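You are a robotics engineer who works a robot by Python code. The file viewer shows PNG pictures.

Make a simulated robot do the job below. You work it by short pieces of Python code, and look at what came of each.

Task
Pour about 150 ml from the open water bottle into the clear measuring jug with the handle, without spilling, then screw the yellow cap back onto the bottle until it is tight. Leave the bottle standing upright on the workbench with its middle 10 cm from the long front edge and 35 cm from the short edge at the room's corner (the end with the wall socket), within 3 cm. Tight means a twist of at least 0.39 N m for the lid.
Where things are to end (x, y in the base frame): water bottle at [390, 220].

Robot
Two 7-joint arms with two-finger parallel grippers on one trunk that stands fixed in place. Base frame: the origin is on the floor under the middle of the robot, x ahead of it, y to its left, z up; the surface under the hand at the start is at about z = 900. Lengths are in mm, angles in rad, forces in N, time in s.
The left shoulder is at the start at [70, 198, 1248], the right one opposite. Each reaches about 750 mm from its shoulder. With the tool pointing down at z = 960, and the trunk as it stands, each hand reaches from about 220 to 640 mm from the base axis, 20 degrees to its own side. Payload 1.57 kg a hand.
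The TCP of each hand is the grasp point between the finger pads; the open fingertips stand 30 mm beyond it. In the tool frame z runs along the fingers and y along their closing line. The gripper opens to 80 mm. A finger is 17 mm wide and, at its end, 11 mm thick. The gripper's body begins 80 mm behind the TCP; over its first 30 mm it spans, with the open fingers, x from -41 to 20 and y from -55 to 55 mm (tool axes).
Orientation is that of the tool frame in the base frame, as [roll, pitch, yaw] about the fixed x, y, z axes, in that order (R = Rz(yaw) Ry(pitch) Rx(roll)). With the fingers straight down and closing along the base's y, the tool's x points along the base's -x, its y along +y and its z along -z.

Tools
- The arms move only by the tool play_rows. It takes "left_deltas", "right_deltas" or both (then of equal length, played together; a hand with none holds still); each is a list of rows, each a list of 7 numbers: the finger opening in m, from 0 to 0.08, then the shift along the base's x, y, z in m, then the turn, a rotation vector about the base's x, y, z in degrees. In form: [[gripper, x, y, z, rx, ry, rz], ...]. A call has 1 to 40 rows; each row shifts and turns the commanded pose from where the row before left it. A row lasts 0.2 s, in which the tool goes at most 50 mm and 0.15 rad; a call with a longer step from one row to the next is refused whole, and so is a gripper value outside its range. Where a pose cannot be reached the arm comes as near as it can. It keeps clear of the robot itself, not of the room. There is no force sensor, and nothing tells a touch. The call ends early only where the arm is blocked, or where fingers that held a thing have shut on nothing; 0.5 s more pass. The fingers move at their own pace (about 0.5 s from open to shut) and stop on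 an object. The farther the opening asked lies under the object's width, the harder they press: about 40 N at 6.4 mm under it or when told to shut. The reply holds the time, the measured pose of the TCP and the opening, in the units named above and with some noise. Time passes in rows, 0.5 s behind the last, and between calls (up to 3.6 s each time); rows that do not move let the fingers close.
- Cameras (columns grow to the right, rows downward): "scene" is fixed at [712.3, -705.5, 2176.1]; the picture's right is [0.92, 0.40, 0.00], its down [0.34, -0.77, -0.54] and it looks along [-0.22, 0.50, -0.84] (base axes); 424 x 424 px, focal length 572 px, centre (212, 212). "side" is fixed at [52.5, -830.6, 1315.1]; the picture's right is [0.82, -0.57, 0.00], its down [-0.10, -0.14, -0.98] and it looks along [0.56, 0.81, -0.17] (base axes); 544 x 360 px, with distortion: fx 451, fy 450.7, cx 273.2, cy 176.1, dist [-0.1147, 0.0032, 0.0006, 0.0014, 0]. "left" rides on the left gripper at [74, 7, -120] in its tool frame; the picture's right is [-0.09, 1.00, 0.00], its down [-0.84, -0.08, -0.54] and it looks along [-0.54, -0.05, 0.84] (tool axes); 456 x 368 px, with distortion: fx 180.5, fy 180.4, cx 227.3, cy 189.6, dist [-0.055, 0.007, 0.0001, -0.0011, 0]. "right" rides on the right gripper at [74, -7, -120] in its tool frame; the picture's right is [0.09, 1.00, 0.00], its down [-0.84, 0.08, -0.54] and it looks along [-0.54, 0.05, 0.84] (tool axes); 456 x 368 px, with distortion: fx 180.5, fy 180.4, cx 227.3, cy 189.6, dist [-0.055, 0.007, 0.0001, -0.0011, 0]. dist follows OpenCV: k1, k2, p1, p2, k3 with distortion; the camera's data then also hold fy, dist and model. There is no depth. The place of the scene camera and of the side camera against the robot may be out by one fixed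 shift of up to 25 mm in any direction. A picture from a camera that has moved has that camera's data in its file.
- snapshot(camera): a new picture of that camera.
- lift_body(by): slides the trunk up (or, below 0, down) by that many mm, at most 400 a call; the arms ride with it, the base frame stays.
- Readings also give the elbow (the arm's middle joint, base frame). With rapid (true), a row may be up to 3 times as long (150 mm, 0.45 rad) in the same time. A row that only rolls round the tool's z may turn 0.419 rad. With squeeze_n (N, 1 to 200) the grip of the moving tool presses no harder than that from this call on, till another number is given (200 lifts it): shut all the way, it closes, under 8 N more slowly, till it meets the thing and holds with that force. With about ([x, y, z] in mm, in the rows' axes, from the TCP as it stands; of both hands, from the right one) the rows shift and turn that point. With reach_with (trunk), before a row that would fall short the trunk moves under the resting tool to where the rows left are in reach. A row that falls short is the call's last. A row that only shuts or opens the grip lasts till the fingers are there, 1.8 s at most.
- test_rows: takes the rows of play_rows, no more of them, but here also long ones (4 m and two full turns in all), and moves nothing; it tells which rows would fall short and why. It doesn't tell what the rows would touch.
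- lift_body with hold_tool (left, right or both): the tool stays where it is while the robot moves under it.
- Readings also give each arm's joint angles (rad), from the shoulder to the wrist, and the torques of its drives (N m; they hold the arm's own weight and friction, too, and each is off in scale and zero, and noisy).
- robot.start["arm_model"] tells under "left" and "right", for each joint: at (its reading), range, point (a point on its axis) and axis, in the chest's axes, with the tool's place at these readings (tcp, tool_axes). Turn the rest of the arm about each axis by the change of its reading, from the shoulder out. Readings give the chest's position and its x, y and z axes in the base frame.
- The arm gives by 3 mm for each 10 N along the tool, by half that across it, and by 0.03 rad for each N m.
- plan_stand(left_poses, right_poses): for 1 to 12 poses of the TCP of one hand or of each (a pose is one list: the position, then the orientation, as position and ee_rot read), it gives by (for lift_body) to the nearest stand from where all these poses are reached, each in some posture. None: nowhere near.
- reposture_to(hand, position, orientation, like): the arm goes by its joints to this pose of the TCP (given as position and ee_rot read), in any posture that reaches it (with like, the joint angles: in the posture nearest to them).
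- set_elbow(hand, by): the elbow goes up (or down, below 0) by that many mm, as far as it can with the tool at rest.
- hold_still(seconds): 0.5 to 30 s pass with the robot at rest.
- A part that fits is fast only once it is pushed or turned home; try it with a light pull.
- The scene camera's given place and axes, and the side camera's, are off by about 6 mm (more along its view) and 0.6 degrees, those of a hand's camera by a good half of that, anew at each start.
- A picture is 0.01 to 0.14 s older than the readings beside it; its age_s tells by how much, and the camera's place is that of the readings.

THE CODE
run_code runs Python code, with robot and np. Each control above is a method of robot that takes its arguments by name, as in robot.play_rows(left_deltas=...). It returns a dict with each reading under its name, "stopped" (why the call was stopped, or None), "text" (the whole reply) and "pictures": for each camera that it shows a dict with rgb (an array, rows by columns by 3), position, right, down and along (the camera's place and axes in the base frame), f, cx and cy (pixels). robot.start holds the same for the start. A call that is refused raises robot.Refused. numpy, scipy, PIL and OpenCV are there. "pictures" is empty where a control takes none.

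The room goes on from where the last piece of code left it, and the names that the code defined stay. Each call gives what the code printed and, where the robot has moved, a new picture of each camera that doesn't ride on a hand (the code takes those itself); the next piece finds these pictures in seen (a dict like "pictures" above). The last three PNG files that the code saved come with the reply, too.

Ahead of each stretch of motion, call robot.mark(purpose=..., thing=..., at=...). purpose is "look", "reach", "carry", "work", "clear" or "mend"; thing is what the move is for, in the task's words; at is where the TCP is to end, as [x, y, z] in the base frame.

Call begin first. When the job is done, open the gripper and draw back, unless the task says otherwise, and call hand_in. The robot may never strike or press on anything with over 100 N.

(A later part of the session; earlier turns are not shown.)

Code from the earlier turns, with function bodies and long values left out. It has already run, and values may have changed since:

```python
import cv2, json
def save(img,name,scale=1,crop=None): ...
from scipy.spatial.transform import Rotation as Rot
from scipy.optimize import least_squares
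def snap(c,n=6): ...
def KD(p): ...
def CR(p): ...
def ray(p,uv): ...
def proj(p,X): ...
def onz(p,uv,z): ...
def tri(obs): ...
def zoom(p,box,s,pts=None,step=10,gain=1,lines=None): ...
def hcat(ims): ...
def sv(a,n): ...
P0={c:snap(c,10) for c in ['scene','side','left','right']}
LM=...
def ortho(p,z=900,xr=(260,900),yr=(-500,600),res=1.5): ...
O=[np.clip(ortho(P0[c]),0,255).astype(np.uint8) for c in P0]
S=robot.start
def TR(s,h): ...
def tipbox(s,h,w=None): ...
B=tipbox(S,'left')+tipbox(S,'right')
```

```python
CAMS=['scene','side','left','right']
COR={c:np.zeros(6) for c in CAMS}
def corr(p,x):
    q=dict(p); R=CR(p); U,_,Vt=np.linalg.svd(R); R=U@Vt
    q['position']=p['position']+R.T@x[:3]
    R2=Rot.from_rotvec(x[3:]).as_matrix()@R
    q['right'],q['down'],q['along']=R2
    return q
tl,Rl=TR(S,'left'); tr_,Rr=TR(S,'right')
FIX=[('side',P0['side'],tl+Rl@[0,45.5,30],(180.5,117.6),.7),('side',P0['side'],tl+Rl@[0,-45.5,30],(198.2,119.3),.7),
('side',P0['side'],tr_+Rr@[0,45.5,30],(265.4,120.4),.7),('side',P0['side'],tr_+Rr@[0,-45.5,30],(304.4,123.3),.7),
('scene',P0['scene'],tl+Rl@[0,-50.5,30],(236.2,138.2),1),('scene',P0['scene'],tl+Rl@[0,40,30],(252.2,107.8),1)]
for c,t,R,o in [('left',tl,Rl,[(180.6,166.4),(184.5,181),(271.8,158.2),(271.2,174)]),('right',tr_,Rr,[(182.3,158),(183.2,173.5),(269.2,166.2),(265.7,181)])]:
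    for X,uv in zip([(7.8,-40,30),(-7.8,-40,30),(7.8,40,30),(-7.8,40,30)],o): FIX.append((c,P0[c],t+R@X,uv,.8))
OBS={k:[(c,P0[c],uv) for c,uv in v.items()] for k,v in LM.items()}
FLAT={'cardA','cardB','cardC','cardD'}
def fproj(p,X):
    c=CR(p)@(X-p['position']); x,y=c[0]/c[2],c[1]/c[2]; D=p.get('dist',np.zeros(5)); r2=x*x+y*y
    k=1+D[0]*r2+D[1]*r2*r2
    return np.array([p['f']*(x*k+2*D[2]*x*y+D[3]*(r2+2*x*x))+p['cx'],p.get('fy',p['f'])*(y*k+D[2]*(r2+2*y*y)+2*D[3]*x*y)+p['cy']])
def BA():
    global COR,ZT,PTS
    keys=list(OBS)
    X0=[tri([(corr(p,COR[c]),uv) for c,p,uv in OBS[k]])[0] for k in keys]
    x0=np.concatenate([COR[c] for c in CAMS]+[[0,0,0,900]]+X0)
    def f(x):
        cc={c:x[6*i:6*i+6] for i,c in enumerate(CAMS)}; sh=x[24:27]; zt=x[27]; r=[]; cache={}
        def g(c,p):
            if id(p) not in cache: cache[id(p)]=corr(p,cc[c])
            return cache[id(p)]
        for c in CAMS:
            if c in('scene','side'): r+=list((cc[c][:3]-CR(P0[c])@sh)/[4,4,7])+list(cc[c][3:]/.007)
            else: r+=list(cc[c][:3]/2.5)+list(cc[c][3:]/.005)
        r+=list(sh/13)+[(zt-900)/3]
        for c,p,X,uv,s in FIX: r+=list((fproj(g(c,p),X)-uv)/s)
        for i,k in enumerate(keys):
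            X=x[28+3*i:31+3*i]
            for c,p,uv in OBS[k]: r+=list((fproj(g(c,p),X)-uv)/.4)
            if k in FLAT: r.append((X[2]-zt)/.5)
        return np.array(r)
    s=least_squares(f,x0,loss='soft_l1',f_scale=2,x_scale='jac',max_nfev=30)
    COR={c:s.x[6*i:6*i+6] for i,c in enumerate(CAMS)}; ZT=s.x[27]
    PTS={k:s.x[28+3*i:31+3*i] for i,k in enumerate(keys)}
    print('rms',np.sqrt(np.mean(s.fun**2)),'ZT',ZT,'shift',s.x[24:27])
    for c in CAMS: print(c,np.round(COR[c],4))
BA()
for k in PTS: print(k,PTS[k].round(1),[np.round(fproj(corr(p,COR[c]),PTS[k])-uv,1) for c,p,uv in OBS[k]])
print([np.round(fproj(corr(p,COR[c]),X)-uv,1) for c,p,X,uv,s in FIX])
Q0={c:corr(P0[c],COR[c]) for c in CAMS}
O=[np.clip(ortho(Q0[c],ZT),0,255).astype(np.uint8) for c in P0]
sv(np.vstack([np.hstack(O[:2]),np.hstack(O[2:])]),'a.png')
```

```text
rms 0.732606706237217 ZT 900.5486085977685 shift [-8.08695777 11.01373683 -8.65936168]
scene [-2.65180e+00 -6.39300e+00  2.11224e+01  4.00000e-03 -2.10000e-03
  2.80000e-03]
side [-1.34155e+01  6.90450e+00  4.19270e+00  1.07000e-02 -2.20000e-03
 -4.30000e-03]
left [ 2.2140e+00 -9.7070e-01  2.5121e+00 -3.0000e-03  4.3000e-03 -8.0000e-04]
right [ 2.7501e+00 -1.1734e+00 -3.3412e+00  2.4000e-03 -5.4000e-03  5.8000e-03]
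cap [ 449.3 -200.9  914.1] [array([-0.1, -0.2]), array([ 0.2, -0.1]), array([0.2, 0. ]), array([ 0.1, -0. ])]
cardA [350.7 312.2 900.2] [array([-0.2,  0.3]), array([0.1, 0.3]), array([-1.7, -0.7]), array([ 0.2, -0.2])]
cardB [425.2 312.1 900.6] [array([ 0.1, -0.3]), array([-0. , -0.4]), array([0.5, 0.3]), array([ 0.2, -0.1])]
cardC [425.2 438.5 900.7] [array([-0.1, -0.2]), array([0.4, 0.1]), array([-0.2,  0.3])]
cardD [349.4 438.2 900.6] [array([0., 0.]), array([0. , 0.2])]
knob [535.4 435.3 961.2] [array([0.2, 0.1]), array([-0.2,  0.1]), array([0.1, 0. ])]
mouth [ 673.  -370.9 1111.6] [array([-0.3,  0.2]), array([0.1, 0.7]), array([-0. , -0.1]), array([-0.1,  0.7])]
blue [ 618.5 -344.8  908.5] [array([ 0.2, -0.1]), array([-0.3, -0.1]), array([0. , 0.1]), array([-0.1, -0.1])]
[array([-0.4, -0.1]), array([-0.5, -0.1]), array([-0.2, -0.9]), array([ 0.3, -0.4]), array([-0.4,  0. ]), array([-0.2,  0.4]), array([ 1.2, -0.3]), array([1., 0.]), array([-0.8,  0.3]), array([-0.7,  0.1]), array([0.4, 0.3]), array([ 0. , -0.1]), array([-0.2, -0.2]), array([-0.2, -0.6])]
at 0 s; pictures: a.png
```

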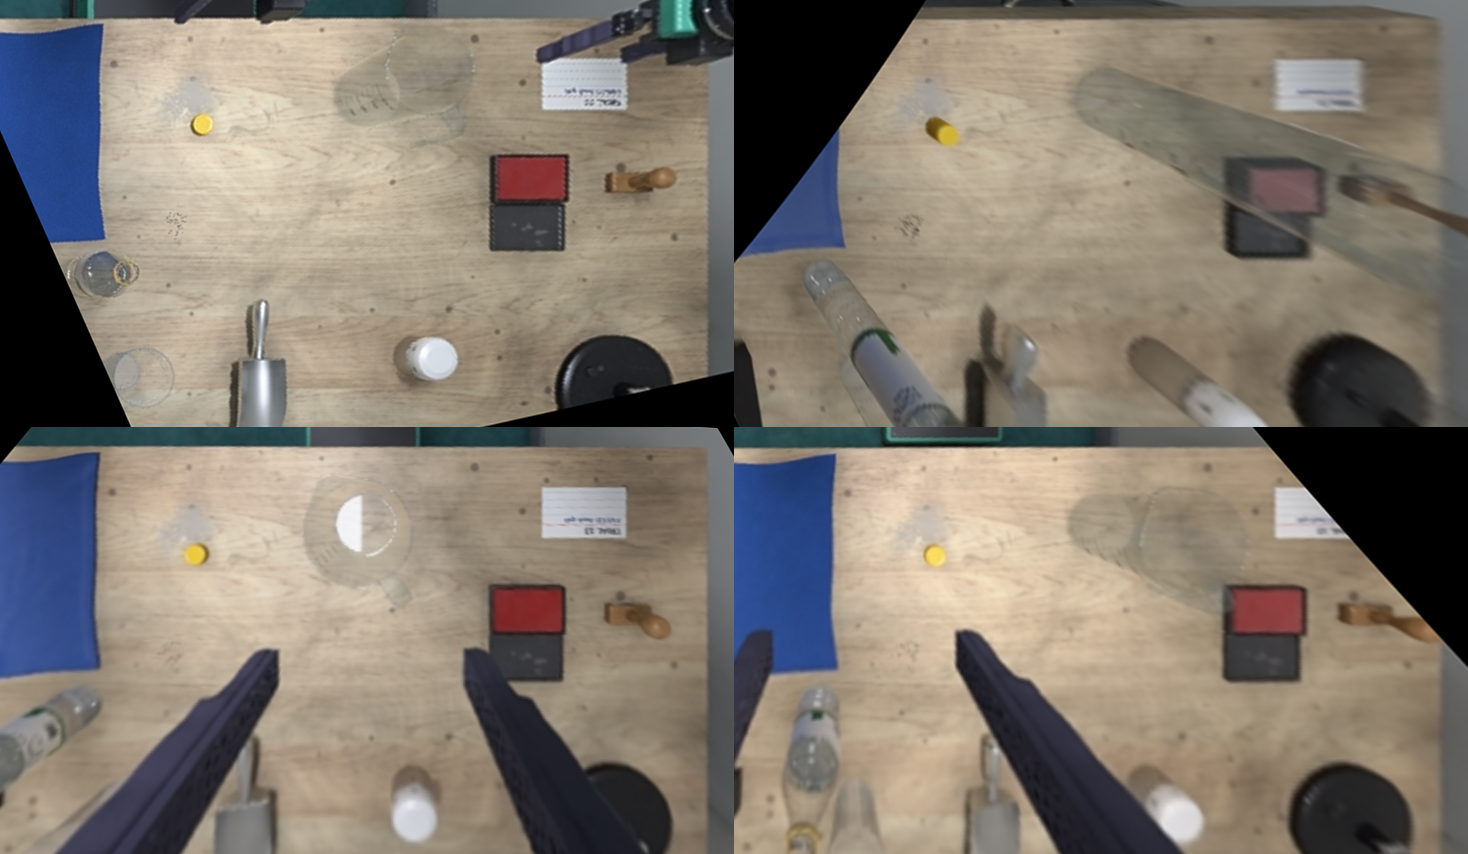

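```python
def knot(p,X,rad=11):
    o=ortho(p,X[2],(X[0]-24,X[0]+24.1),(X[1]-24,X[1]+24.1),1.0).mean(2)
    o=o/ (np.median(o)+1e-6)
    d=cv2.GaussianBlur(o,(0,0),8)-cv2.GaussianBlur(o,(0,0),2.5)
    yy,xx=np.mgrid[:d.shape[0],:d.shape[1]]; m=(yy-24)**2+(xx-24)**2<rad**2
    i,j=np.unravel_index(np.argmax(np.where(m,d,-9)),d.shape); pk=d[i,j]
    w=np.clip(d-pk*.5,0,None)*((yy-i)**2+(xx-j)**2<81)
    if w.sum()<=0: return X,0
    return np.array([X[0]-24+(w*yy).sum()/w.sum(),X[1]-24+(w*xx).sum()/w.sum(),X[2]]),pk
KN=[np.array([260+1.5*v,-500+1.5*u,ZT]) for u,v in [(113,64),(475,39),(524,84),(392,182),(449,309),(325,322),(186,289),(674,238),(251,33),(358,24),(422,301),(536,328),(548,29),(650,31),(144,210),(167,374),(373,309),(300,22)]]
for i,X in enumerate(KN):
    l=[];s=''
    for c in CAMS:
        uv=fproj(Q0[c],X); h,w=Q0[c]['rgb'].shape[:2]
        if not(5<uv[0]<w-5 and 5<uv[1]<h-5): continue
        Y,pk=knot(Q0[c],X,8)
        s+=f' {c} {np.round(Y-X,1)[:2]} {pk:.2f};'
        br=Q0[c]['rgb'][int(uv[1])-4:int(uv[1])+5,int(uv[0])-4:int(uv[0])+5].mean(2).min()
        if .035<pk<.25 and np.linalg.norm(Y-X)<6 and br>70: l.append((c,P0[c],fproj(Q0[c],Y)))
    print(i,X.round(0),s,[a[0] for a in l])
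    if len(l)>=2: OBS[f'k{i}']=l; FLAT.add(f'k{i}')
OBS['cardA']=[o for o in OBS['cardA'] if o[0]!='scene']
BA()
for k in PTS: print(k,PTS[k].round(1),[np.round(fproj(corr(p,COR[c]),PTS[k])-uv,1) for c,p,uv in OBS[k]])
Q0={c:corr(P0[c],COR[c]) for c in CAMS}
```

```text
0 [ 356. -330.  901.]  scene [-0.8  0.7] 0.20; left [ 1.1 -1.9] 0.19; right [2.5 0.4] 0.16; ['scene', 'left', 'right']
1 [318. 212. 901.]  scene [-1.  -1.1] 0.23; side [ 0.7 -1. ] 0.16; left [ 1.5 -1.2] 0.19; right [ 2.  -2.7] 0.17; ['scene', 'side', 'left', 'right']
2 [386. 286. 901.]  scene [-2.6 -2.7] 0.22; side [-2.  -3.4] 0.11; left [-0.4 -2.9] 0.19; right [-0.3 -4.3] 0.15; ['scene', 'side', 'left', 'right']
3 [533.  88. 901.]  scene [-0.3  0.2] 0.19; side [1.3 1.2] 0.14; left [ 1.7 -0.4] 0.12; right [ 1.5 -1. ] 0.11; ['scene', 'side', 'left', 'right']
4 [724. 174. 901.]  scene [-0.4 -0.8] 0.21; side [-0.4  1.2] 0.09; left [ 0.7 -0.9] 0.16; right [ 0.1 -2.2] 0.13; ['scene', 'side', 'left', 'right']
5 [743. -12. 901.]  scene [ 8.5 -7.7] 0.04; side [ 7. -7.] 0.06; left [ 8.6 -8.1] 0.01; right [ 5.3 -6.5] 0.06; []
6 [ 694. -221.  901.]  scene [ 9.2 -5.7] 0.02; side [10.6 -2.9] 0.02; left [7.6 0.6] 0.19; right [10.7 -2.8] 0.01; []
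7 [617. 511. 901.]  scene [-1.9 -0. ] 0.22; side [-7.  -6.1] 0.04; left [-0.8 -0.5] 0.15; right [-1.3 -1.3] 0.12; ['scene', 'left', 'right']
8 [ 310. -124.  901.]  scene [-1.8 -0.6] 0.04; side [1.4 1.6] 0.04; left [-0.  -2.7] 0.03; right [ 2.1 -0.4] 0.03; ['scene', 'side']
9 [296.  37. 901.]  scene [ 4.6 -2.2] 0.01; side [ 7.1 -0.3] 0.00; left [-11.    2.1] 0.03; right [-10.9  -3. ] 0.06; []
10 [712. 133. 901.]  scene [ -2.6 -10.6] 0.05; side [-3.2 -9.8] 0.02; left [ -1.5 -10.7] 0.03; right [ -1.7 -11.7] 0.02; []
11 [752. 304. 901.]  scene [-5.3 -3.9] 0.02; side [ 9.1 -5.6] 0.01; left [11.8  4.9] 0.01; right [11.3 -4.4] 0.00; []
12 [304. 322. 901.]  scene [ 6.5 -5.1] 0.05; side [10.  -1.3] 0.02; left [ 9.8 -1.4] 0.02; []
13 [306. 475. 901.]  scene [-6.6  6. ] 0.35; side [-4.5 -0.9] 0.10; left [-1.8 -0.7] 0.18; ['side']
14 [ 575. -284.  901.]  scene [10.  -5.7] 0.03; side [10.1 -3.6] 0.02; left [ 9.3 -6.9] 0.02; right [ 9.9 -6.5] 0.02; []
15 [ 821. -250.  901.]  scene [-4.   7.6] 0.03; side [  3.3 -11. ] 0.01; left [4.6 4. ] 0.11; right [11.8  6.7] 0.00; []
16 [724.  60. 901.]  scene [ 1.2 -1.9] 0.13; side [ 1.6 -0.6] 0.05; left [ 2.8 -2.8] 0.10; right [ 3.3 -2.6] 0.05; ['scene', 'side', 'left', 'right']
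17 [293. -50. 901.]  scene [-10.6   3.7] 0.08; side [-9.1  3.1] 0.09; left [-8.8  1.3] 0.18; right [-8.2 -3.2] 0.18; []
rms 0.5195819082146776 ZT 901.0250944190924 shift [-10.02991909   8.99607118 -10.05823619]
scene [-5.55140e+00 -4.27640e+00  2.19663e+01  2.80000e-03 -5.20000e-03
  5.10000e-03]
side [-1.40509e+01  8.52730e+00  2.32710e+00  8.80000e-03 -3.10000e-03
 -4.60000e-03]
left [ 1.7651e+00 -1.0395e+00  2.5681e+00 -2.7000e-03  1.6000e-03 -1.0000e-03]
right [ 2.4974e+00 -1.1704e+00 -3.8665e+00  2.7000e-03 -6.9000e-03  5.6000e-03]
cap [ 450.  -200.1  912.9] [array([ 0. , -0.2]), array([0.1, 0.1]), array([-0.1, -0.1]), array([0.2, 0. ])]
cardA [350.  312.9 900.9] [array([-0.1, -0.1]), array([-0.1,  0.2]), array([-0.2, -0.3])]
cardB [425.4 313.1 901.1] [array([ 0.2, -0.2]), array([-0.3, -0.2]), array([0.2, 0.1]), array([ 0. , -0.2])]
cardC [425.6 439.6 901.1] [array([-0.1,  0.1]), array([ 0.2, -0.1]), array([-0.2,  0.3])]
cardD [349.4 439.1 901.1] [array([0. , 0.1]), array([-0.1,  0.2])]
knob [536.  436.8 961.3] [array([0.1, 0.3]), array([-0.3,  0. ]), array([-0. ,  0.2])]
mouth [ 674.1 -370.8 1110.7] [array([-0.4,  0.3]), array([0.1, 0.6]), array([ 0., -0.]), array([-0.3,  0.8])]
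blue [ 619.8 -344.1  907. ] [array([ 0.2, -0. ]), array([-0.3,  0. ]), array([-0.1,  0.2]), array([-0.2, -0.1])]
k0 [ 357.8 -329.8  901.1] [array([0.1, 0.1]), array([ 0.1, -0. ]), array([-0.1, -0.2])]
k1 [319.7 211.6 900.9] [array([0.2, 0. ]), array([ 0.2, -0.1]), array([-0.1, -0.2]), array([ 0.2, -0.1])]
k2 [385.1 283.7 900.9] [array([0.1, 0. ]), array([ 0.2, -0.2]), array([-0.1, -0.2]), array([ 0.1, -0. ])]
k3 [534.4  88.5 901. ] [array([0., 0.]), array([ 0.1, -0. ]), array([-0. , -0.1]), array([0.1, 0. ])]
k4 [724.1 173.8 901. ] [array([-0.1, -0.1]), array([0.3, 0.1]), array([ 0., -0.]), array([0.2, 0.1])]
k7 [616.1 512.3 901. ] [array([-0.1,  0. ]), array([ 0.1, -0. ]), array([-0.1,  0.1])]
k8 [ 309.8 -124.   901.1] [array([ 0. , -0.1]), array([0. , 0.1])]
k16 [726.   58.3 901. ] [array([-0.,  0.]), array([ 0.2, -0.1]), array([ 0.1, -0.1]), array([ 0.1, -0.2])]
at 0 s; pictures: none, as the robot has not moved
```

```python
def circ(c,r,ax=(0,0,1),n=49):
    ax=np.array(ax,float); ax/=np.linalg.norm(ax); a=np.cross(ax,[1,0,0] if abs(ax[0])<.9 else [0,1,0]); a/=np.linalg.norm(a); b=np.cross(ax,a)
    t=np.linspace(0,2*np.pi,n)[:,None]; return np.array(c,float)+r*(np.cos(t)*a+np.sin(t)*b)
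def rect(p,base,ax=(0,0,1),ur=(-50,50),vr=(-20,230),s=4,gain=1):
    ax=np.array(ax,float); base=np.array(base,float); u=np.cross(base-p['position'],ax); u/=np.linalg.norm(u)
    us=np.arange(*ur,1/s); vs=np.arange(vr[1],vr[0],-1/s)
    G=base+us[None,:,None]*u+vs[:,None,None]*ax
    uv=proj(p,G.reshape(-1,3)).reshape(G.shape[:2]+(2,)).astype(np.float32)
    a=cv2.remap(p['rgb'].astype(np.float32),uv[...,0],uv[...,1],cv2.INTER_CUBIC)
    if gain!=1: a=(a-a.mean((0,1)))*gain+128
    a=np.ascontiguousarray(np.clip(a,0,255).astype(np.uint8))
    for x in range(int(np.ceil(ur[0]/10))*10,ur[1],10):
        i=int((x-ur[0])*s); cv2.line(a,(i,0),(i,6),(255,0,0)); cv2.putText(a,str(x),(i-10,16),0,.35,(255,0,0))
        for z in range(int(np.ceil(vr[0]/10))*10,vr[1],10): cv2.circle(a,(i,int((vr[1]-z)*s)),0,(255,0,0))
    for z in range(int(np.ceil(vr[0]/10))*10,vr[1],10):
        j=int((vr[1]-z)*s); cv2.line(a,(0,j),(6,j),(255,0,0)); cv2.putText(a,str(z),(7,j+4),0,.35,(255,0,0))
    return a
BOT=np.array([674.1,-370.8,900.5])
P0s=snap('side',30); Q0['side']=corr(P0s,COR['side'])
sv(hcat([rect(Q0[c],BOT,gain=2) for c in ['side','left','right']]),'a.png')
# jug fit
def fitcirc(obs,x0,fixz=None):
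    def f(x):
        z=x[2] if fixz is None else fixz
        r=[]
        for p,uvs in obs:
            C=proj(p,circ([x[0],x[1],z],x[3],n=721))
            cen=C.mean(0)
            for uv in uvs:
                d=np.linalg.norm(C-uv,axis=1); i=np.argmin(d[:-1]); t=C[i+1]-C[i]; t/=np.linalg.norm(t)
                r.append(t[0]*(uv[1]-C[i][1])-t[1]*(uv[0]-C[i][0]))
        return np.array(r)
    s=least_squares(f,x0,diff_step=1e-4); return s.x,np.round(s.fun,1)
rim,e=fitcirc([(Q0['left'],[(178.3,95),(186,119),(199,129.5),(213,133.2),(241.5,110),(242.5,97),(238.5,80),(229,68.5)]),
 (Q0['scene'],[(222,162.5),(230,164.5),(244.7,183),(212,164),(204,169.5),(215,202),(240,172)]),
 (Q0['right'],[(420,126),(415.3,141.3),(411.3,147.3),(405,153),(367.8,137),(366,148)]),
 (Q0['side'],[(208.5,219),(179,211.5)])],[400,45,1040,55])
print('rim',rim,e)
bs,e=fitcirc([(Q0['scene'],[(220,230.8),(210,228.5),(203.5,221),(232,226.5),(237,219)]),(Q0['right'],[(337.7,127),(343,115.5),(351,109),(361,106.7)]),(Q0['side'],[(180,289.3),(170,288.2),(195,287.2),(162,283),(204.5,280.5)])],[400,45,900.5,45],900.5)
print('base',bs,e)
L=[circ(rim[:3],rim[3]),circ([*bs[:2],900.5],bs[3])]
sv(hcat([zoom(Q0['side'],(140,195,225,300),7,gain=2,lines=[proj(Q0['side'],l) for l in L]),zoom(Q0['scene'],(185,150,275,240),8,gain=2.5,lines=[proj(Q0['scene'],l) for l in L])]),'b.png')
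sv(hcat([rect(Q0['side'],[450,-200.1,900.5],ur=(-30,30),vr=(-20,30),s=10),rect(Q0['side'],BOT,ur=(-30,30),vr=(170,220),s=10,gain=2)]),'c.png')
print('cup',tri([(Q0['scene'],(338.5,403)),(Q0['side'],(444.5,244.3))]), 'jug handle',tri([(Q0['scene'],(258,181.5)),(Q0['left'],(241.5,138))]),'spout',onz(Q0['left'],(184,64),rim[2]))
print('lamp shade',tri([(Q0['scene'],(372,50)),(Q0['side'],(200,118))]))
```

```text
rim [ 405.08445576   49.03897986 1044.60235959   58.66919381] [-0.3 -0.2 -0.2  0.7  0.1 -0.6  0.2  0.4  0.5  0.  -0.6  0.2 -1.  -0.2
 -0.9  0.2  0.1  0.3 -0.2  0.6 -0.3  0.7  0.5]
base [405.81517069  49.35528979 907.55545572  46.46639673] [ 0.8  1.1  0.3  0.3 -0.2  0.4  0.  -0.1  0.  -1.4 -1.3 -1.3  0.6 -0.6]
cup (array([ 817.80335838, -318.24744274, 1005.20960901]), [array([-0.3, -2.1]), array([1.9, 0.7])]) jug handle (array([ 483.357571  ,  100.88148618, 1028.04398393]), [array([ 0.6, -0.2]), array([-0.5, -0.6])]) spout [ 345.4523985    12.57946224 1044.60235959]
lamp shade (array([ 631.19607218,  414.48546983, 1236.77895973]), [array([0.6, 1. ]), array([-0.8, -0.5])])
at 0 s; pictures: a.png, b.png, c.png
```

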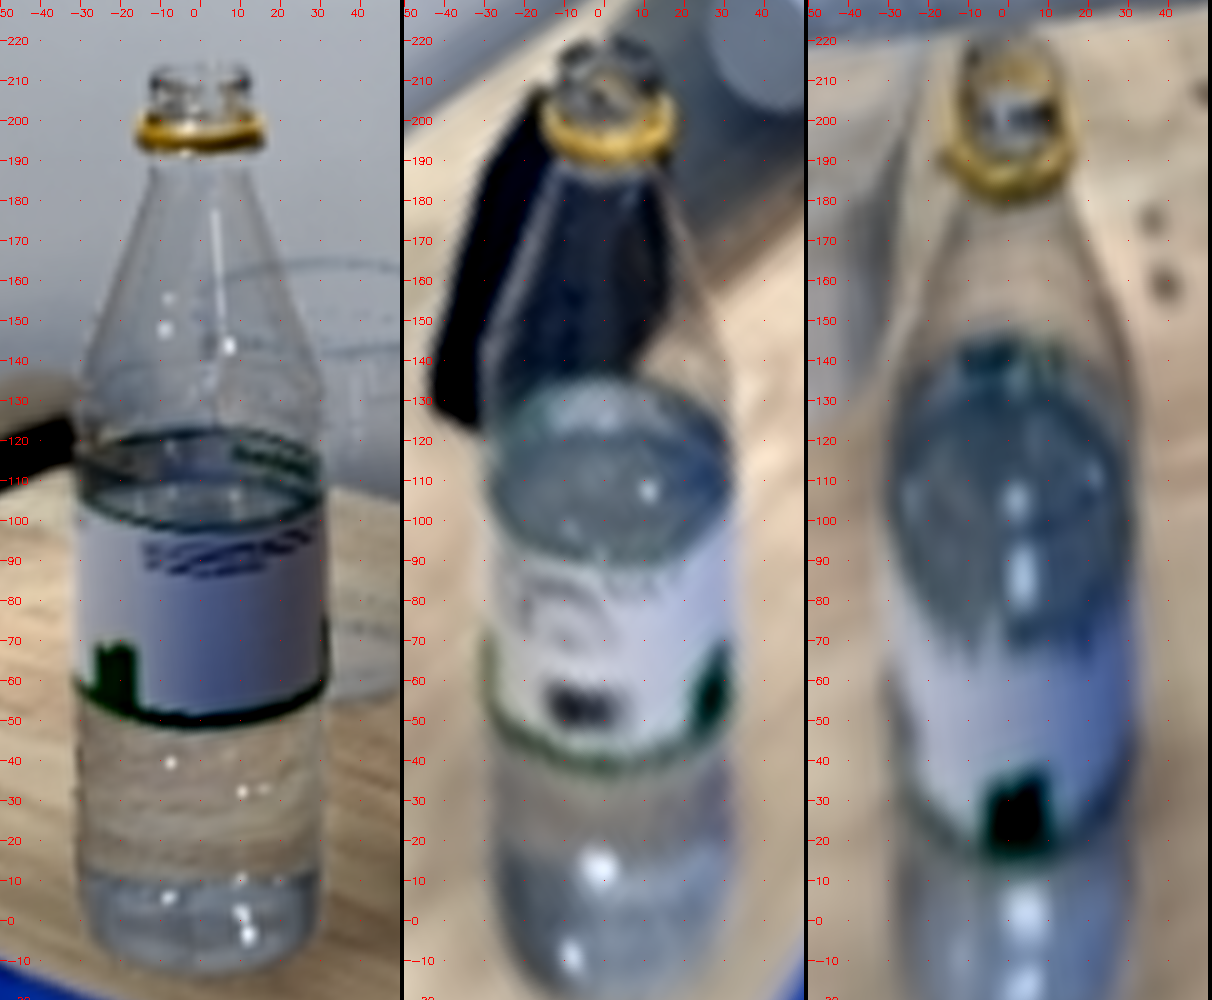

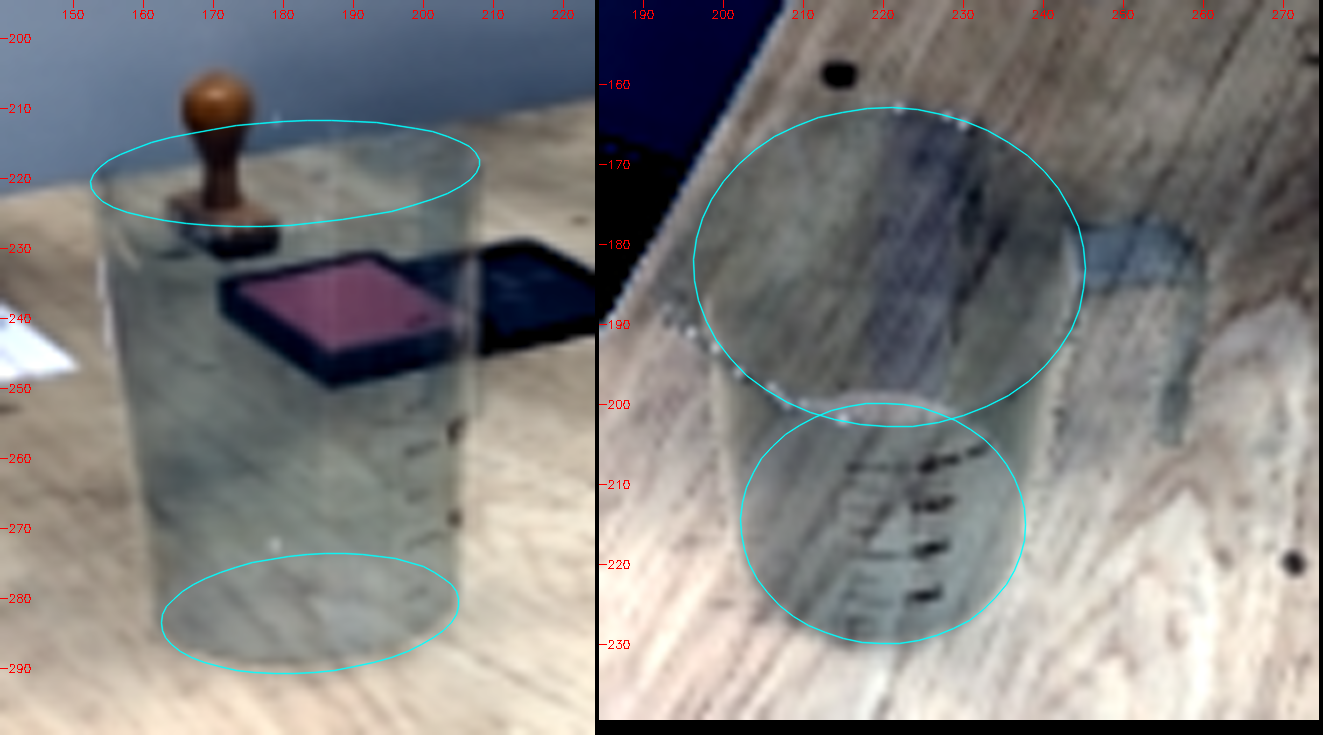

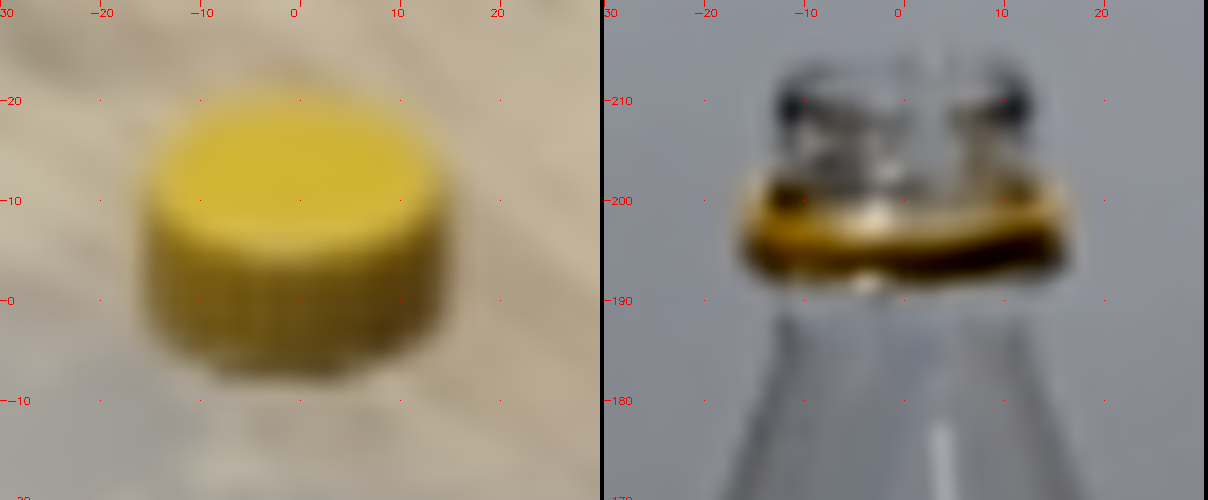

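```python
AM=robot.start['arm_model']
def FK(h,q,chest=None,full=False):
    m=AM[h]; R=np.eye(3); t=np.zeros(3); pts=[]
    for i in range(7):
        p=np.array(m['point'][i]); a=np.array(m['axis'][i]); a/=np.linalg.norm(a)
        pts.append(R@p+t)
        Ri=Rot.from_rotvec(a*(q[i]-m['at'][i])).as_matrix()
        t=t+R@(p-Ri@p); R=R@Ri
    cp=np.array(S['chest position'] if chest is None else chest); CA=np.array(S['chest axes']).T
    T=cp+CA@(R@np.array(m['tcp'])+t); RR=CA@R@np.array(m['tool_axes']).T
    return (T,RR,[cp+CA@p for p in pts]) if full else (T,RR)
for q4 in [0.035,.1,.2,.3,.4,.5,.7,2.5]:
    q=np.array(AM['left']['at']); q[3]=q4; T,R,pp=FK('left',q,full=True); print(q4,np.linalg.norm(pp[5]-pp[1]).round(1),np.linalg.norm(T-pp[5]).round(1),pp[1].round(1))
def Rz(d): return Rot.from_euler('z',d,degrees=True).as_matrix()
def Ry(d): return Rot.from_euler('y',d,degrees=True).as_matrix()
def Rx(d): return Rot.from_euler('x',d,degrees=True).as_matrix()
RD=np.diag([-1.,1,-1])
RH=np.array([[0,0,1],[0,-1,0],[1,0,0.]])  # x up, z forward
def pose(p,R): return [float(x) for x in p]+[float(x) for x in Rot.from_matrix(R).as_euler('xyz')]
import warnings; warnings.filterwarnings('ignore')
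def ps(**k):
    try:
        r=robot.plan_stand(**k); return r['text']
    except Exception as e: return repr(e)
print('L cap',ps(left_poses=[pose([450,-200,934],Rz(-45)@RD)]))
for lean in [2,4,6,8,12]:
    R=Rz(-46)@Ry(-lean)@RD; print('L cap lean',lean,ps(left_poses=[pose(np.array([450,-200,909])-25*R[:,2],R)]))
print('R bottle',ps(right_poses=[pose([674,-371,1015],Rz(-10)@RH)]))
for y in [30,45,55,65]: print('R final',y,ps(right_poses=[pose([390,220,1015],Rz(y)@RH)]))
print('R cap on final',ps(right_poses=[pose([390,220,1131],Rz(45)@RD)]))
```

```text
0.035 539.8 210.0 [  69.7  198.3 1247.7]
0.1 542.5 210.0 [  69.7  198.3 1247.7]
0.2 545.7 210.0 [  69.7  198.3 1247.7]
0.3 547.5 210.0 [  69.7  198.3 1247.7]
0.4 547.9 210.0 [  69.7  198.3 1247.7]
0.5 547.0 210.0 [  69.7  198.3 1247.7]
0.7 541.1 210.0 [  69.7  198.3 1247.7]
2.5 272.2 210.0 [  69.7  198.3 1247.7]
L cap by: None
L cap lean 2 by: None
L cap lean 4 by: None
L cap lean 6 by: None
L cap lean 8 by: -100.0
L cap lean 12 by: -100.0
R bottle by: -100.0
R final 30 by: 0.0
R final 45 by: 0.0
R final 55 by: 0.0
R final 65 by: 0.0
R cap on final by: None
at 0 s; pictures: scene, side
```

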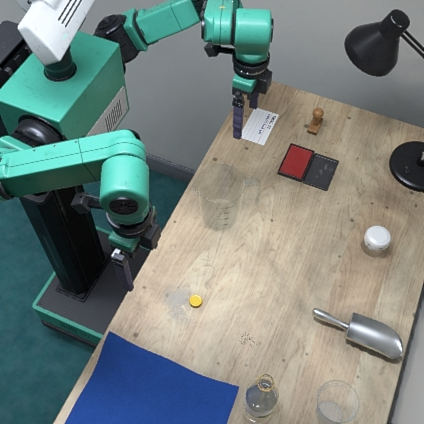

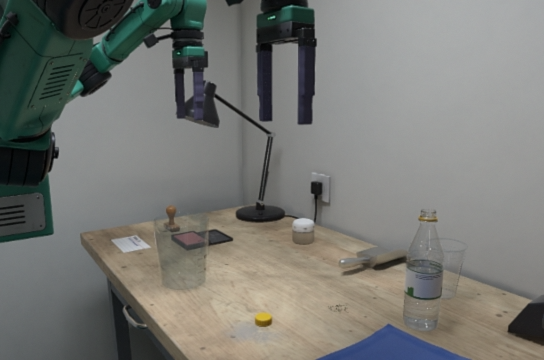

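```python
def rows_from(poses,start,grip):
    p,R=start; rows=[]
    for i,(p2,R2) in enumerate(poses):
        g=grip[i] if hasattr(grip,'__len__') else grip
        rows.append([float(g)]+[float(x) for x in (np.array(p2)-p)/1000]+[float(x) for x in Rot.from_matrix(R2@R.T).as_rotvec(degrees=True)]); p,R=np.array(p2,float),R2
    return rows
CMD={'left':TR(S,'left'),'right':TR(S,'right')}
def test(**k):
    try:
        r=robot.test_rows(**{h+'_deltas':rows_from(v,CMD[h],.08) for h,v in k.items()}); return r['text']
    except Exception as e: return repr(e)
JUG=np.array([405.4,49.1,1044.6]); CAP=np.array([449.7,-199.8,900.5])
def pourR(yaw,tilt): return Rz(yaw)@Rx(-tilt)@RH
print(pourR(60,90)[:,0])
for sg in (1,-1):
    path=[]
    for s in np.linspace(0,1,7)[1:]:
        R=Rz(10*s)@Ry(-90*s)@RD@Rz(sg*180*s)
        path.append((CMD['right'][0]*(1-s)+s*np.array([570,-389,1015]),R))
    path+=[([674,-371,1015],pourR(10,0)),([660,-360,1060],pourR(10,0)),([520,-80,1060],pourR(55,0)),([505,-20,1070],pourR(60,50)),([497,-4,1080],pourR(60,92)),([480,20,1180],pourR(55,0)),([390,220,1180],pourR(35,0)),([390,220,1015],pourR(35,0))]
    print(sg,test(right=path))
for lean in [8,10,12,14]:
  for yaw in [-55,-65]:
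    R=Rz(yaw)@Ry(-lean)@RD
    print(lean,yaw,test(left=[([440,-130,1100],R),(CAP+[0,0,4]-30*R[:,2],R)]))
```

```text
[-8.66025404e-01  5.00000000e-01  2.22044605e-16]
1 right hand would fall short: row 13, 14 (row 13: the arm would meet the robot's body; short by 154.0 mm and 0.244 rad; another posture of the arm reaches the last pose; with reach_with the robot looks for a place from which the rows are in reach)
-1 right hand would fall short: row 13, 14 (row 13: the arm would meet the robot's body; short by 85.0 mm and 0.14 rad; another posture of the arm reaches the last pose; with reach_with the robot looks for a place from which the rows are in reach)
8 -55 every row is in reach
8 -65 every row is in reach
10 -55 every row is in reach
10 -65 every row is in reach
12 -55 every row is in reach
12 -65 every row is in reach
14 -55 every row is in reach
14 -65 every row is in reach
at 0 s; pictures: scene, side
```

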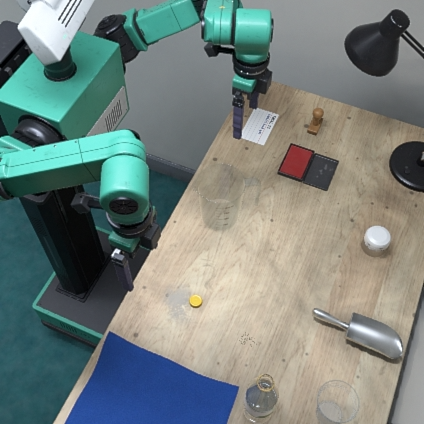

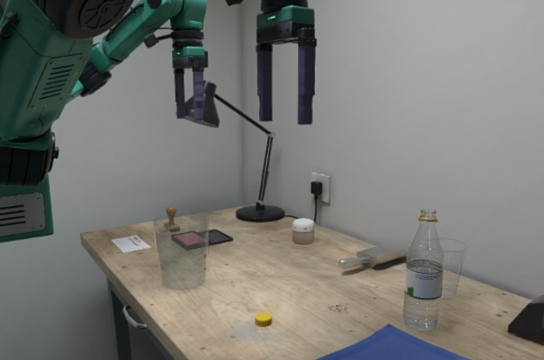

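```python
for lean in [0,2,4,5,6,7]:
  for yaw in [-55]:
    R=Rz(yaw)@Ry(-lean)@RD
    print(lean,yaw,test(left=[([440,-130,1100],R),(CAP+[0,0,4]-30*R[:,2],R)]))
def rpath(sg):
    path=[]
    for s in np.linspace(0,1,7)[1:]:
        R=Rz(10*s)@Ry(-90*s)@RD@Rz(sg*180*s)
        path.append((CMD['right'][0]*(1-s)+s*np.array([570,-389,1015]),R))
    return path+[([674,-371,1015],pourR(10,0)),([660,-360,1060],pourR(10,0)),([520,-80,1060],pourR(55,0)),([505,-20,1070],pourR(60,50)),([497,-4,1080],pourR(60,92)),([480,20,1180],pourR(55,0))]
for sg in (1,-1):
  for y in [40,45,50,55,60,70]:
    print(sg,y,test(right=rpath(sg)+[([390,220,1180],pourR(y,0)),([390,220,1015],pourR(y,0))]))
```

```text
0 -55 left hand would fall short: row 2 (row 2: the arm would meet the robot's body; short by 59.0 mm and 0.0 rad; no clear posture reaches the last pose from here; it does with the tool turned by [-0.209, -0.157, 0.0] rad about the base axes; with reach_with the robot looks for a place from which the rows are in reach)
2 -55 left hand would fall short: row 2 (row 2: joint 2 at its end (1 is at the shoulder); short by 42.0 mm and 0.0 rad; no clear posture reaches the last pose from here; it does with the tool turned by [-0.052, -0.262, 0.0] rad about the base axes; with reach_with the robot looks for a place from which the rows are in reach)
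4 -55 left hand would fall short: row 2 (row 2: joint 2 at its end (1 is at the shoulder); short by 23.0 mm and 0.0 rad; no clear posture reaches the last pose from here; it does with the tool turned by [-0.052, -0.262, 0.017] rad about the base axes; with reach_with the robot looks for a place from which the rows are in reach)
5 -55 left hand would fall short: row 2 (row 2: the arm would meet the robot's body; short by 16.0 mm and 0.0 rad; the last pose is in reach with the trunk moved by -100.0 mm; with reach_with the robot looks for a place from which the rows are in reach)
6 -55 left hand would fall short: row 2 (row 2: joint 2 at its end (1 is at the shoulder); short by 8.0 mm and 0.0 rad; the last pose is in reach with the trunk moved by -50.0 mm; with reach_with the robot looks for a place from which the rows are in reach)
7 -55 every row is in reach
1 40 right hand would fall short: row 13, 14 (row 13: the arm would meet the robot's body; short by 134.0 mm and 0.157 rad; another posture of the arm reaches the last pose; with reach_with the robot looks for a place from which the rows are in reach)
1 45 right hand would fall short: row 13, 14 (row 13: the arm would meet the robot's body; short by 122.0 mm and 0.087 rad; another posture of the arm reaches the last pose; with reach_with the robot looks for a place from which the rows are in reach)
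1 50 right hand would fall short: row 13, 14 (row 13: the arm would meet the robot's body; short by 111.0 mm and 0.035 rad; another posture of the arm reaches the last pose; with reach_with the robot looks for a place from which the rows are in reach)
1 55 right hand would fall short: row 13, 14 (row 13: the arm would meet the robot's body; short by 88.0 mm and 0.0 rad; another posture of the arm reaches the last pose; with reach_with the robot looks for a place from which the rows are in reach)
1 60 right hand would fall short: row 13, 14 (row 13: the arm would meet the robot's body; short by 52.0 mm and 0.017 rad; another posture of the arm reaches the last pose; with reach_with the robot looks for a place from which the rows are in reach)
1 70 every row is in reach
-1 40 right hand would fall short: row 13, 14 (row 13: the arm would meet the robot's body; short by 70.0 mm and 0.087 rad; another posture of the arm reaches the last pose; with reach_with the robot looks for a place from which the rows are in reach)
-1 45 right hand would fall short: row 13, 14 (row 13: the arm would meet the robot's body; short by 49.0 mm and 0.035 rad; another posture of the arm reaches the last pose; with reach_with the robot looks for a place from which the rows are in reach)
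-1 50 right hand would fall short: row 13, 14 (row 13: the arm would meet the robot's body; short by 24.0 mm and 0.017 rad; another posture of the arm reaches the last pose; with reach_with the robot looks for a place from which the rows are in reach)
-1 55 every row is in reach
-1 60 every row is in reach
-1 70 every row is in reach
at 0 s; pictures: scene, side
```

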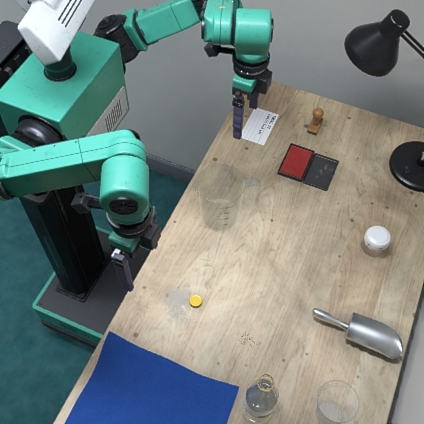

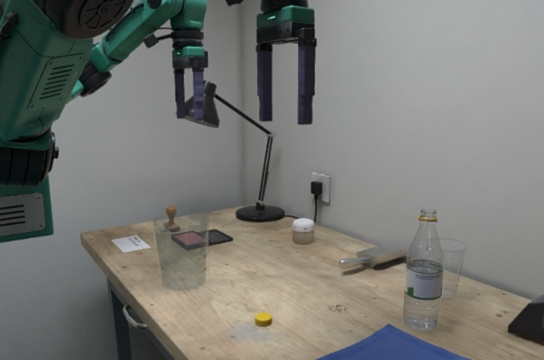

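```python
def IK(h,p,R,q0,chest=None,it=60):
    q=np.array(q0,float); lo,hi=np.array(AM[h]['range']).T
    for k in range(it):
        T,RR=FK(h,q,chest); e=np.r_[(p-T)/300,Rot.from_matrix(R@RR.T).as_rotvec()]
        if np.linalg.norm(e)<1e-4: break
        J=np.zeros((6,7))
        for i in range(7):
            d=q.copy(); d[i]+=1e-4; T2,R2=FK(h,d,chest); J[:,i]=np.r_[(T2-T)/300,Rot.from_matrix(R2@RR.T).as_rotvec()]/1e-4
        dq=J.T@np.linalg.solve(J@J.T+1e-3*np.eye(6),e); q=np.clip(q+dq*min(1,.2/np.abs(dq).max()),lo,hi)
    return q,np.linalg.norm(e)
def interp(a,b,s):
    return (np.array(a[0],float)*(1-s)+s*np.array(b[0],float), Rot.from_rotvec(s*Rot.from_matrix(b[1]@a[1].T).as_rotvec()).as_matrix()@a[1])
def preview(h,path,q0,start):
    q=q0; a=start
    for b in path:
        for s in np.linspace(0,1,6)[1:]:
            p,R=interp(a,b,s); q,e=IK(h,p,R,q,it=15)
        a=b; print(np.round(b[0]),q.round(2),round(e,3),FK(h,q,full=True)[2][3].round())
for sg in (1,-1):
    print(sg); pth=rpath(sg)[:-1]+[([500,-50,1060],pourR(55,0)),([445,-95,1015],pourR(50,0)),([445-90*.64,-95-90*.77,1015],pourR(50,0))]
    preview('right',pth,S['right_joint angles'],CMD['right']); print(test(right=pth))
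def capR(yaw,lean=8): return Rz(yaw)@Ry(-lean)@RD
def capP(c,yaw,lean=8): R=capR(yaw,lean); return (np.array(c,float)-30*R[:,2],R)
lp=[capP(CAP+[0,0,80],-55),capP(CAP+[0,0,4],-55),capP(CAP+[0,10,80],-55),capP([440,-60,1220],10),capP([440,-60,1220],60)]+[capP([445,-95,1105],y) for y in range(60,-271,-30)]
preview('left',lp,S['left_joint angles'],CMD['left']); print(test(left=lp))
print('black thing',onz(Q0['side'],(508,331),905),onz(Q0['left'],(92,228),905))
```

```text
1
[ 434. -333. 1252.] [-0.01  2.15  0.41  1.9   2.13 -1.47  1.  ] 0.0 [  97. -401. 1394.]
[ 461. -344. 1204.] [ 0.26  1.97  0.04  2.15  1.8  -1.15  1.58] 0.0 [  72. -429. 1349.]
[ 488. -355. 1157.] [ 0.48  1.97 -0.5   2.28  1.39 -0.66  2.24] 0.0 [  52. -433. 1335.]
[ 516. -367. 1110.] [ 1.19  1.77 -1.5   2.19  0.62 -0.38  3.  ] 0.064 [  49. -449. 1258.]
[ 543. -378. 1062.] [ 2.64  2.22 -2.57  2.09  0.53 -0.31  3.  ] 0.617 [  24. -406. 1114.]
[ 570. -389. 1015.] [ 1.84  1.27 -2.57  1.75  1.87  0.88  2.87] 0.478 [ 160. -433. 1248.]
[ 674 -371 1015] [ 1.42  0.88 -2.21  1.19  1.91  0.74  3.  ] 0.062 [ 241. -378. 1206.]
[ 660 -360 1060] [ 1.59  1.06 -2.18  1.46  2.01  0.62  2.85] 0.0 [ 213. -405. 1234.]
[ 520  -80 1060] [ 1.64  1.03 -2.31  2.    1.43  0.63  3.  ] 0.02 [ 216. -403. 1239.]
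[ 505  -20 1070] [ 1.6   0.94 -2.21  2.05  1.54  0.56  2.05] 0.0 [ 236. -386. 1237.]
[ 497   -4 1080] [ 1.62  0.92 -2.17  2.1   1.68  0.53  1.2 ] 0.0 [ 239. -384. 1241.]
[ 500  -50 1060] [ 1.56  1.04 -2.18  2.1   1.6   0.56  2.81] 0.0 [ 215. -403. 1230.]
[ 445  -95 1015] [ 1.45  1.22 -2.3   2.22  1.5   0.69  2.69] 0.0 [ 172. -426. 1217.]
[ 387. -164. 1015.] [ 1.47  1.58 -2.48  2.26  0.96  0.72  3.  ] 0.0 [  82. -448. 1224.]
every row is in reach
-1
[ 434. -333. 1252.] [-0.13  2.02  0.6   1.91  2.02 -1.58  0.01] 0.0 [ 108. -417. 1366.]
[ 461. -344. 1204.] [-0.05  1.65  0.47  2.16  1.59 -1.43 -0.48] 0.0 [  96. -447. 1279.]
[ 488. -355. 1157.] [-0.17  1.24  0.45  2.27  1.13 -1.28 -1.1 ] 0.0 [  83. -439. 1176.]
[ 516. -367. 1110.] [-0.37  1.05  0.39  2.22  0.83 -0.84 -1.72] 0.0 [  53. -421. 1132.]
[ 543. -378. 1062.] [-0.37  0.99  0.15  1.98  0.52 -0.27 -2.15] 0.0 [  47. -410. 1113.]
[ 570. -389. 1015.] [-0.1   0.77 -0.11  1.53  0.23  0.24 -2.61] 0.0 [  79. -371. 1065.]
[ 674 -371 1015] [ 0.5   0.67 -0.55  1.01  0.29  0.31 -2.62] 0.0 [ 188. -342. 1079.]
[ 660 -360 1060] [ 0.37  0.74 -0.41  1.31  0.25  0.12 -2.58] 0.0 [ 163. -359. 1078.]
[ 520  -80 1060] [ 0.39  0.97 -0.93  1.82  0.11  0.34 -2.38] 0.0 [ 146. -392. 1106.]
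[ 505  -20 1070] [ 0.41  0.81 -0.91  1.77 -0.28  0.33 -2.94] 0.0 [ 160. -365. 1082.]
[ 497   -4 1080] [ 0.17  0.45 -0.42  1.69 -1.21  0.63 -3.  ] 0.04 [ 133. -296. 1025.]
[ 500  -50 1060] [ 0.11  0.66 -0.51  1.73 -0.81  0.46 -1.73] 0.0 [ 117. -340. 1045.]
[ 445  -95 1015] [-0.3   0.61 -0.27  1.86 -0.75  0.51 -1.96] 0.0 [  34. -335. 1040.]
[ 387. -164. 1015.] [-0.66  0.64  0.04  1.96 -0.65  0.72 -2.05] 0.0 [ -30. -349. 1073.]
every row is in reach
[ 447. -196. 1010.] [ 1.54 -0.32 -1.67  1.08  1.53 -1.36  0.45] 0.0 [ 298.   93. 1239.]
[ 447. -196.  934.] [ 1.39 -0.37 -1.79  0.96  1.46 -1.22  0.41] 0.0 [ 288.   82. 1202.]
[ 447. -186. 1010.] [ 1.55 -0.27 -1.67  1.15  1.53 -1.35  0.47] 0.0 [ 303.  106. 1240.]
[ 436.  -61. 1250.] [ 2.    0.08 -1.36  1.43  1.84 -1.86  1.59] 0.0 [ 295.  191. 1359.]
[ 438.  -64. 1250.] [ 2.07 -0.04 -1.45  1.23  1.92 -1.92  2.38] 0.0 [ 286.  160. 1370.]
[ 443.  -99. 1135.] [ 1.89 -0.1  -1.6   1.32  1.8  -1.7   2.46] 0.0 [ 303.  145. 1324.]
[ 441.  -97. 1135.] [ 1.87 -0.02 -1.57  1.46  1.74 -1.65  2.  ] 0.0 [ 308.  165. 1321.]
[ 441.  -95. 1135.] [ 1.84  0.05 -1.54  1.56  1.7  -1.61  1.51] 0.0 [ 311.  184. 1315.]
[ 441.  -93. 1135.] [ 1.8   0.11 -1.51  1.6   1.69 -1.57  0.98] 0.0 [ 314.  199. 1307.]
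[ 443.  -91. 1135.] [ 1.76  0.14 -1.46  1.59  1.71 -1.57  0.42] 0.0 [ 316.  206. 1298.]
[ 445.  -91. 1135.] [ 1.73  0.12 -1.42  1.51  1.74 -1.61 -0.15] 0.0 [ 317.  202. 1291.]
[ 447.  -91. 1135.] [ 1.7   0.07 -1.39  1.4   1.77 -1.68 -0.73] 0.0 [ 318.  188. 1286.]
[ 449.  -93. 1135.] [ 1.7  -0.02 -1.37  1.26  1.77 -1.76 -1.29] 0.0 [ 316.  167. 1284.]
[ 449.  -95. 1135.] [ 1.7  -0.1  -1.36  1.14  1.75 -1.84 -1.85] 0.0 [ 313.  145. 1285.]
[ 449.  -97. 1135.] [ 1.71 -0.17 -1.37  1.07  1.71 -1.89 -2.38] 0.0 [ 308.  129. 1286.]
[ 447.  -99. 1135.] [ 1.71 -0.19 -1.39  1.1   1.66 -1.91 -2.87] 0.0 [ 307.  124. 1286.]
[ 445.  -99. 1135.] [ 1.68 -0.17 -1.36  1.2   1.57 -1.92 -3.  ] 0.335 [ 309.  129. 1279.]
left hand would fall short: row 17 (row 17: joint 7 at its end (1 is at the shoulder); short by 2.0 mm and 0.367 rad; another posture of the arm reaches the last pose; with reach_with the robot looks for a place from which the rows are in reach)
black thing [ 765.90879052 -490.66224786  905.        ] [ 818.35409754 -492.68100027  905.        ]
at 0 s; pictures: scene, side
```

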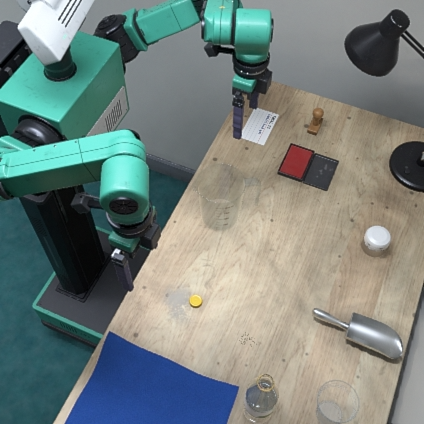

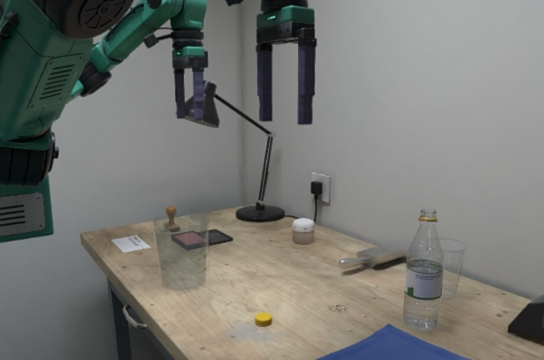

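```python
q0=np.array(S['right_joint angles'])
PRE=(np.array([570,-389,1016.]),pourR(10,0))
for seed in ([1.84,1.27,-2.4,1.75,-1.27,-.88,-.27],[1.2,1.3,-1.8,1.6,-1.5,-.7,0],[.7,1.2,-1.2,1.6,-1.9,-.6,0]):
    qt,e=IK('right',*PRE,seed); print('target',qt.round(2),e,FK('right',qt,full=True)[2][3].round())
    pth=[]
    for s in np.linspace(0,1,11)[1:]:
        T,R,pp=FK('right',q0*(1-s)+s*qt,full=True); pth.append((T,R))
        print('   ',T.round(),R[:,2].round(2),R[:,0].round(2),pp[3].round(),pp[5].round())
    rr=np.array(rows_from(pth,CMD['right'],.08)); print('len',np.linalg.norm(rr[:,1:4],axis=1).sum(),np.linalg.norm(rr[:,4:],axis=1).sum())
```

```text
target [ 1.66  1.2  -2.55  1.25 -1.58 -0.87  0.28] 1.7122287271849996e-06 [ 177. -425. 1234.]
    [ 403. -472. 1299.] [ 0.13 -0.25 -0.96] [-0.94  0.27 -0.2 ] [  97. -397. 1400.] [ 375. -420. 1501.]
    [ 364. -603. 1288.] [ 0.09 -0.5  -0.86] [-0.85  0.41 -0.33] [  75. -416. 1373.] [ 345. -497. 1468.]
    [ 318. -697. 1268.] [-0.03 -0.71 -0.71] [-0.83  0.42 -0.38] [  63. -432. 1340.] [ 325. -548. 1416.]
    [ 296. -752. 1246.] [-0.13 -0.86 -0.5 ] [-0.88  0.33 -0.35] [  60. -443. 1307.] [ 322. -572. 1351.]
    [ 314. -771. 1227.] [-0.1  -0.96 -0.25] [-0.96  0.15 -0.22] [  67. -448. 1275.] [ 335. -569. 1279.]
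    [ 375. -751. 1209.] [ 0.09 -1.    0.  ] [-1.   -0.09  0.01] [  82. -449. 1248.] [ 356. -542. 1209.]
    [ 459. -687. 1185.] [ 0.4 -0.9  0.2] [-0.89 -0.33  0.31] [ 104. -447. 1230.] [ 376. -499. 1144.]
    [ 536. -586. 1148.] [ 0.73 -0.62  0.29] [-0.64 -0.45  0.62] [ 128. -441. 1221.] [ 384. -455. 1088.]
    [ 577. -472. 1091.] [ 0.95 -0.22  0.23] [-0.29 -0.35  0.89] [ 154. -434. 1222.] [ 378. -426. 1043.]
    [ 570. -389. 1016.] [ 0.98  0.17 -0.  ] [0. 0. 1.] [ 177. -425. 1234.] [ 363. -426. 1016.]
len 1.0429514217975244 242.1536850455505
target [ 1.19  1.31 -1.88  1.26 -1.84 -0.71  0.31] 2.570763431846527e-06 [ 149. -433. 1207.]
    [ 416. -462. 1308.] [ 0.17 -0.27 -0.95] [-0.94  0.23 -0.23] [ 103. -394. 1402.] [ 381. -404. 1507.]
    [ 393. -589. 1318.] [ 0.17 -0.57 -0.81] [-0.86  0.32 -0.41] [  86. -412. 1380.] [ 357. -470. 1487.]
    [ 358. -683. 1326.] [ 0.08 -0.8  -0.59] [-0.83  0.28 -0.49] [  74. -426. 1354.] [ 340. -516. 1450.]
    [ 336. -740. 1330.] [ 0.01 -0.94 -0.33] [-0.87  0.15 -0.47] [  68. -438. 1325.] [ 334. -542. 1400.]
    [ 348. -758. 1328.] [ 0.04 -1.   -0.05] [-0.95 -0.02 -0.32] [  69. -445. 1296.] [ 340. -549. 1338.]
    [ 395. -739. 1312.] [ 0.2  -0.96  0.2 ] [-0.98 -0.21 -0.05] [  76. -449. 1269.] [ 353. -538. 1269.]
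    [ 466. -681. 1273.] [ 0.47 -0.81  0.36] [-0.88 -0.38  0.29] [  89. -449. 1245.] [ 367. -512. 1197.]
    [ 533. -590. 1208.] [ 0.76 -0.54  0.38] [-0.63 -0.44  0.64] [ 106. -446. 1227.] [ 375. -477. 1128.]
    [ 573. -482. 1119.] [ 0.95 -0.18  0.25] [-0.3  -0.32  0.9 ] [ 127. -441. 1214.] [ 373. -445. 1066.]
    [ 570. -389. 1016.] [ 0.98  0.17 -0.  ] [-0.  0.  1.] [ 149. -433. 1207.] [ 363. -426. 1016.]
len 1.0219975880996823 240.3378736918125
target [ 0.71  1.32 -1.25  1.28 -2.05 -0.6   0.37] 4.872351184134656e-06 [ 133. -434. 1188.]
    [ 428. -452. 1311.] [ 0.19 -0.28 -0.94] [-0.95  0.2  -0.25] [ 110. -393. 1402.] [ 388. -393. 1508.]
    [ 421. -571. 1330.] [ 0.24 -0.59 -0.77] [-0.86  0.25 -0.45] [  98. -410. 1381.] [ 371. -448. 1493.]
    [ 398. -661. 1354.] [ 0.19 -0.83 -0.52] [-0.82  0.16 -0.55] [  89. -424. 1357.] [ 359. -486. 1463.]
    [ 383. -713. 1375.] [ 0.14 -0.97 -0.22] [-0.85  0.   -0.53] [  83. -435. 1331.] [ 355. -510. 1421.]
    [ 394. -725. 1383.] [ 0.17 -0.98  0.09] [-0.91 -0.19 -0.36] [  82. -443. 1304.] [ 358. -519. 1365.]
    [ 433. -701. 1369.] [ 0.31 -0.89  0.33] [-0.93 -0.36 -0.07] [  85. -448. 1277.] [ 367. -515. 1299.]
    [ 490. -646. 1323.] [ 0.55 -0.7   0.46] [-0.84 -0.46  0.29] [  92. -449. 1251.] [ 375. -499. 1226.]
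    [ 544. -565. 1242.] [ 0.79 -0.43  0.43] [-0.6  -0.46  0.65] [ 102. -447. 1227.] [ 378. -475. 1151.]
    [ 575. -473. 1135.] [ 0.96 -0.12  0.27] [-0.29 -0.31  0.91] [ 116. -442. 1206.] [ 374. -449. 1079.]
    [ 570. -389. 1016.] [ 0.98  0.17 -0.  ] [0. 0. 1.] [ 133. -434. 1188.] [ 363. -426. 1016.]
len 0.9820789234984459 238.34129753361367
at 0 s; pictures: none, as the robot has not moved
```

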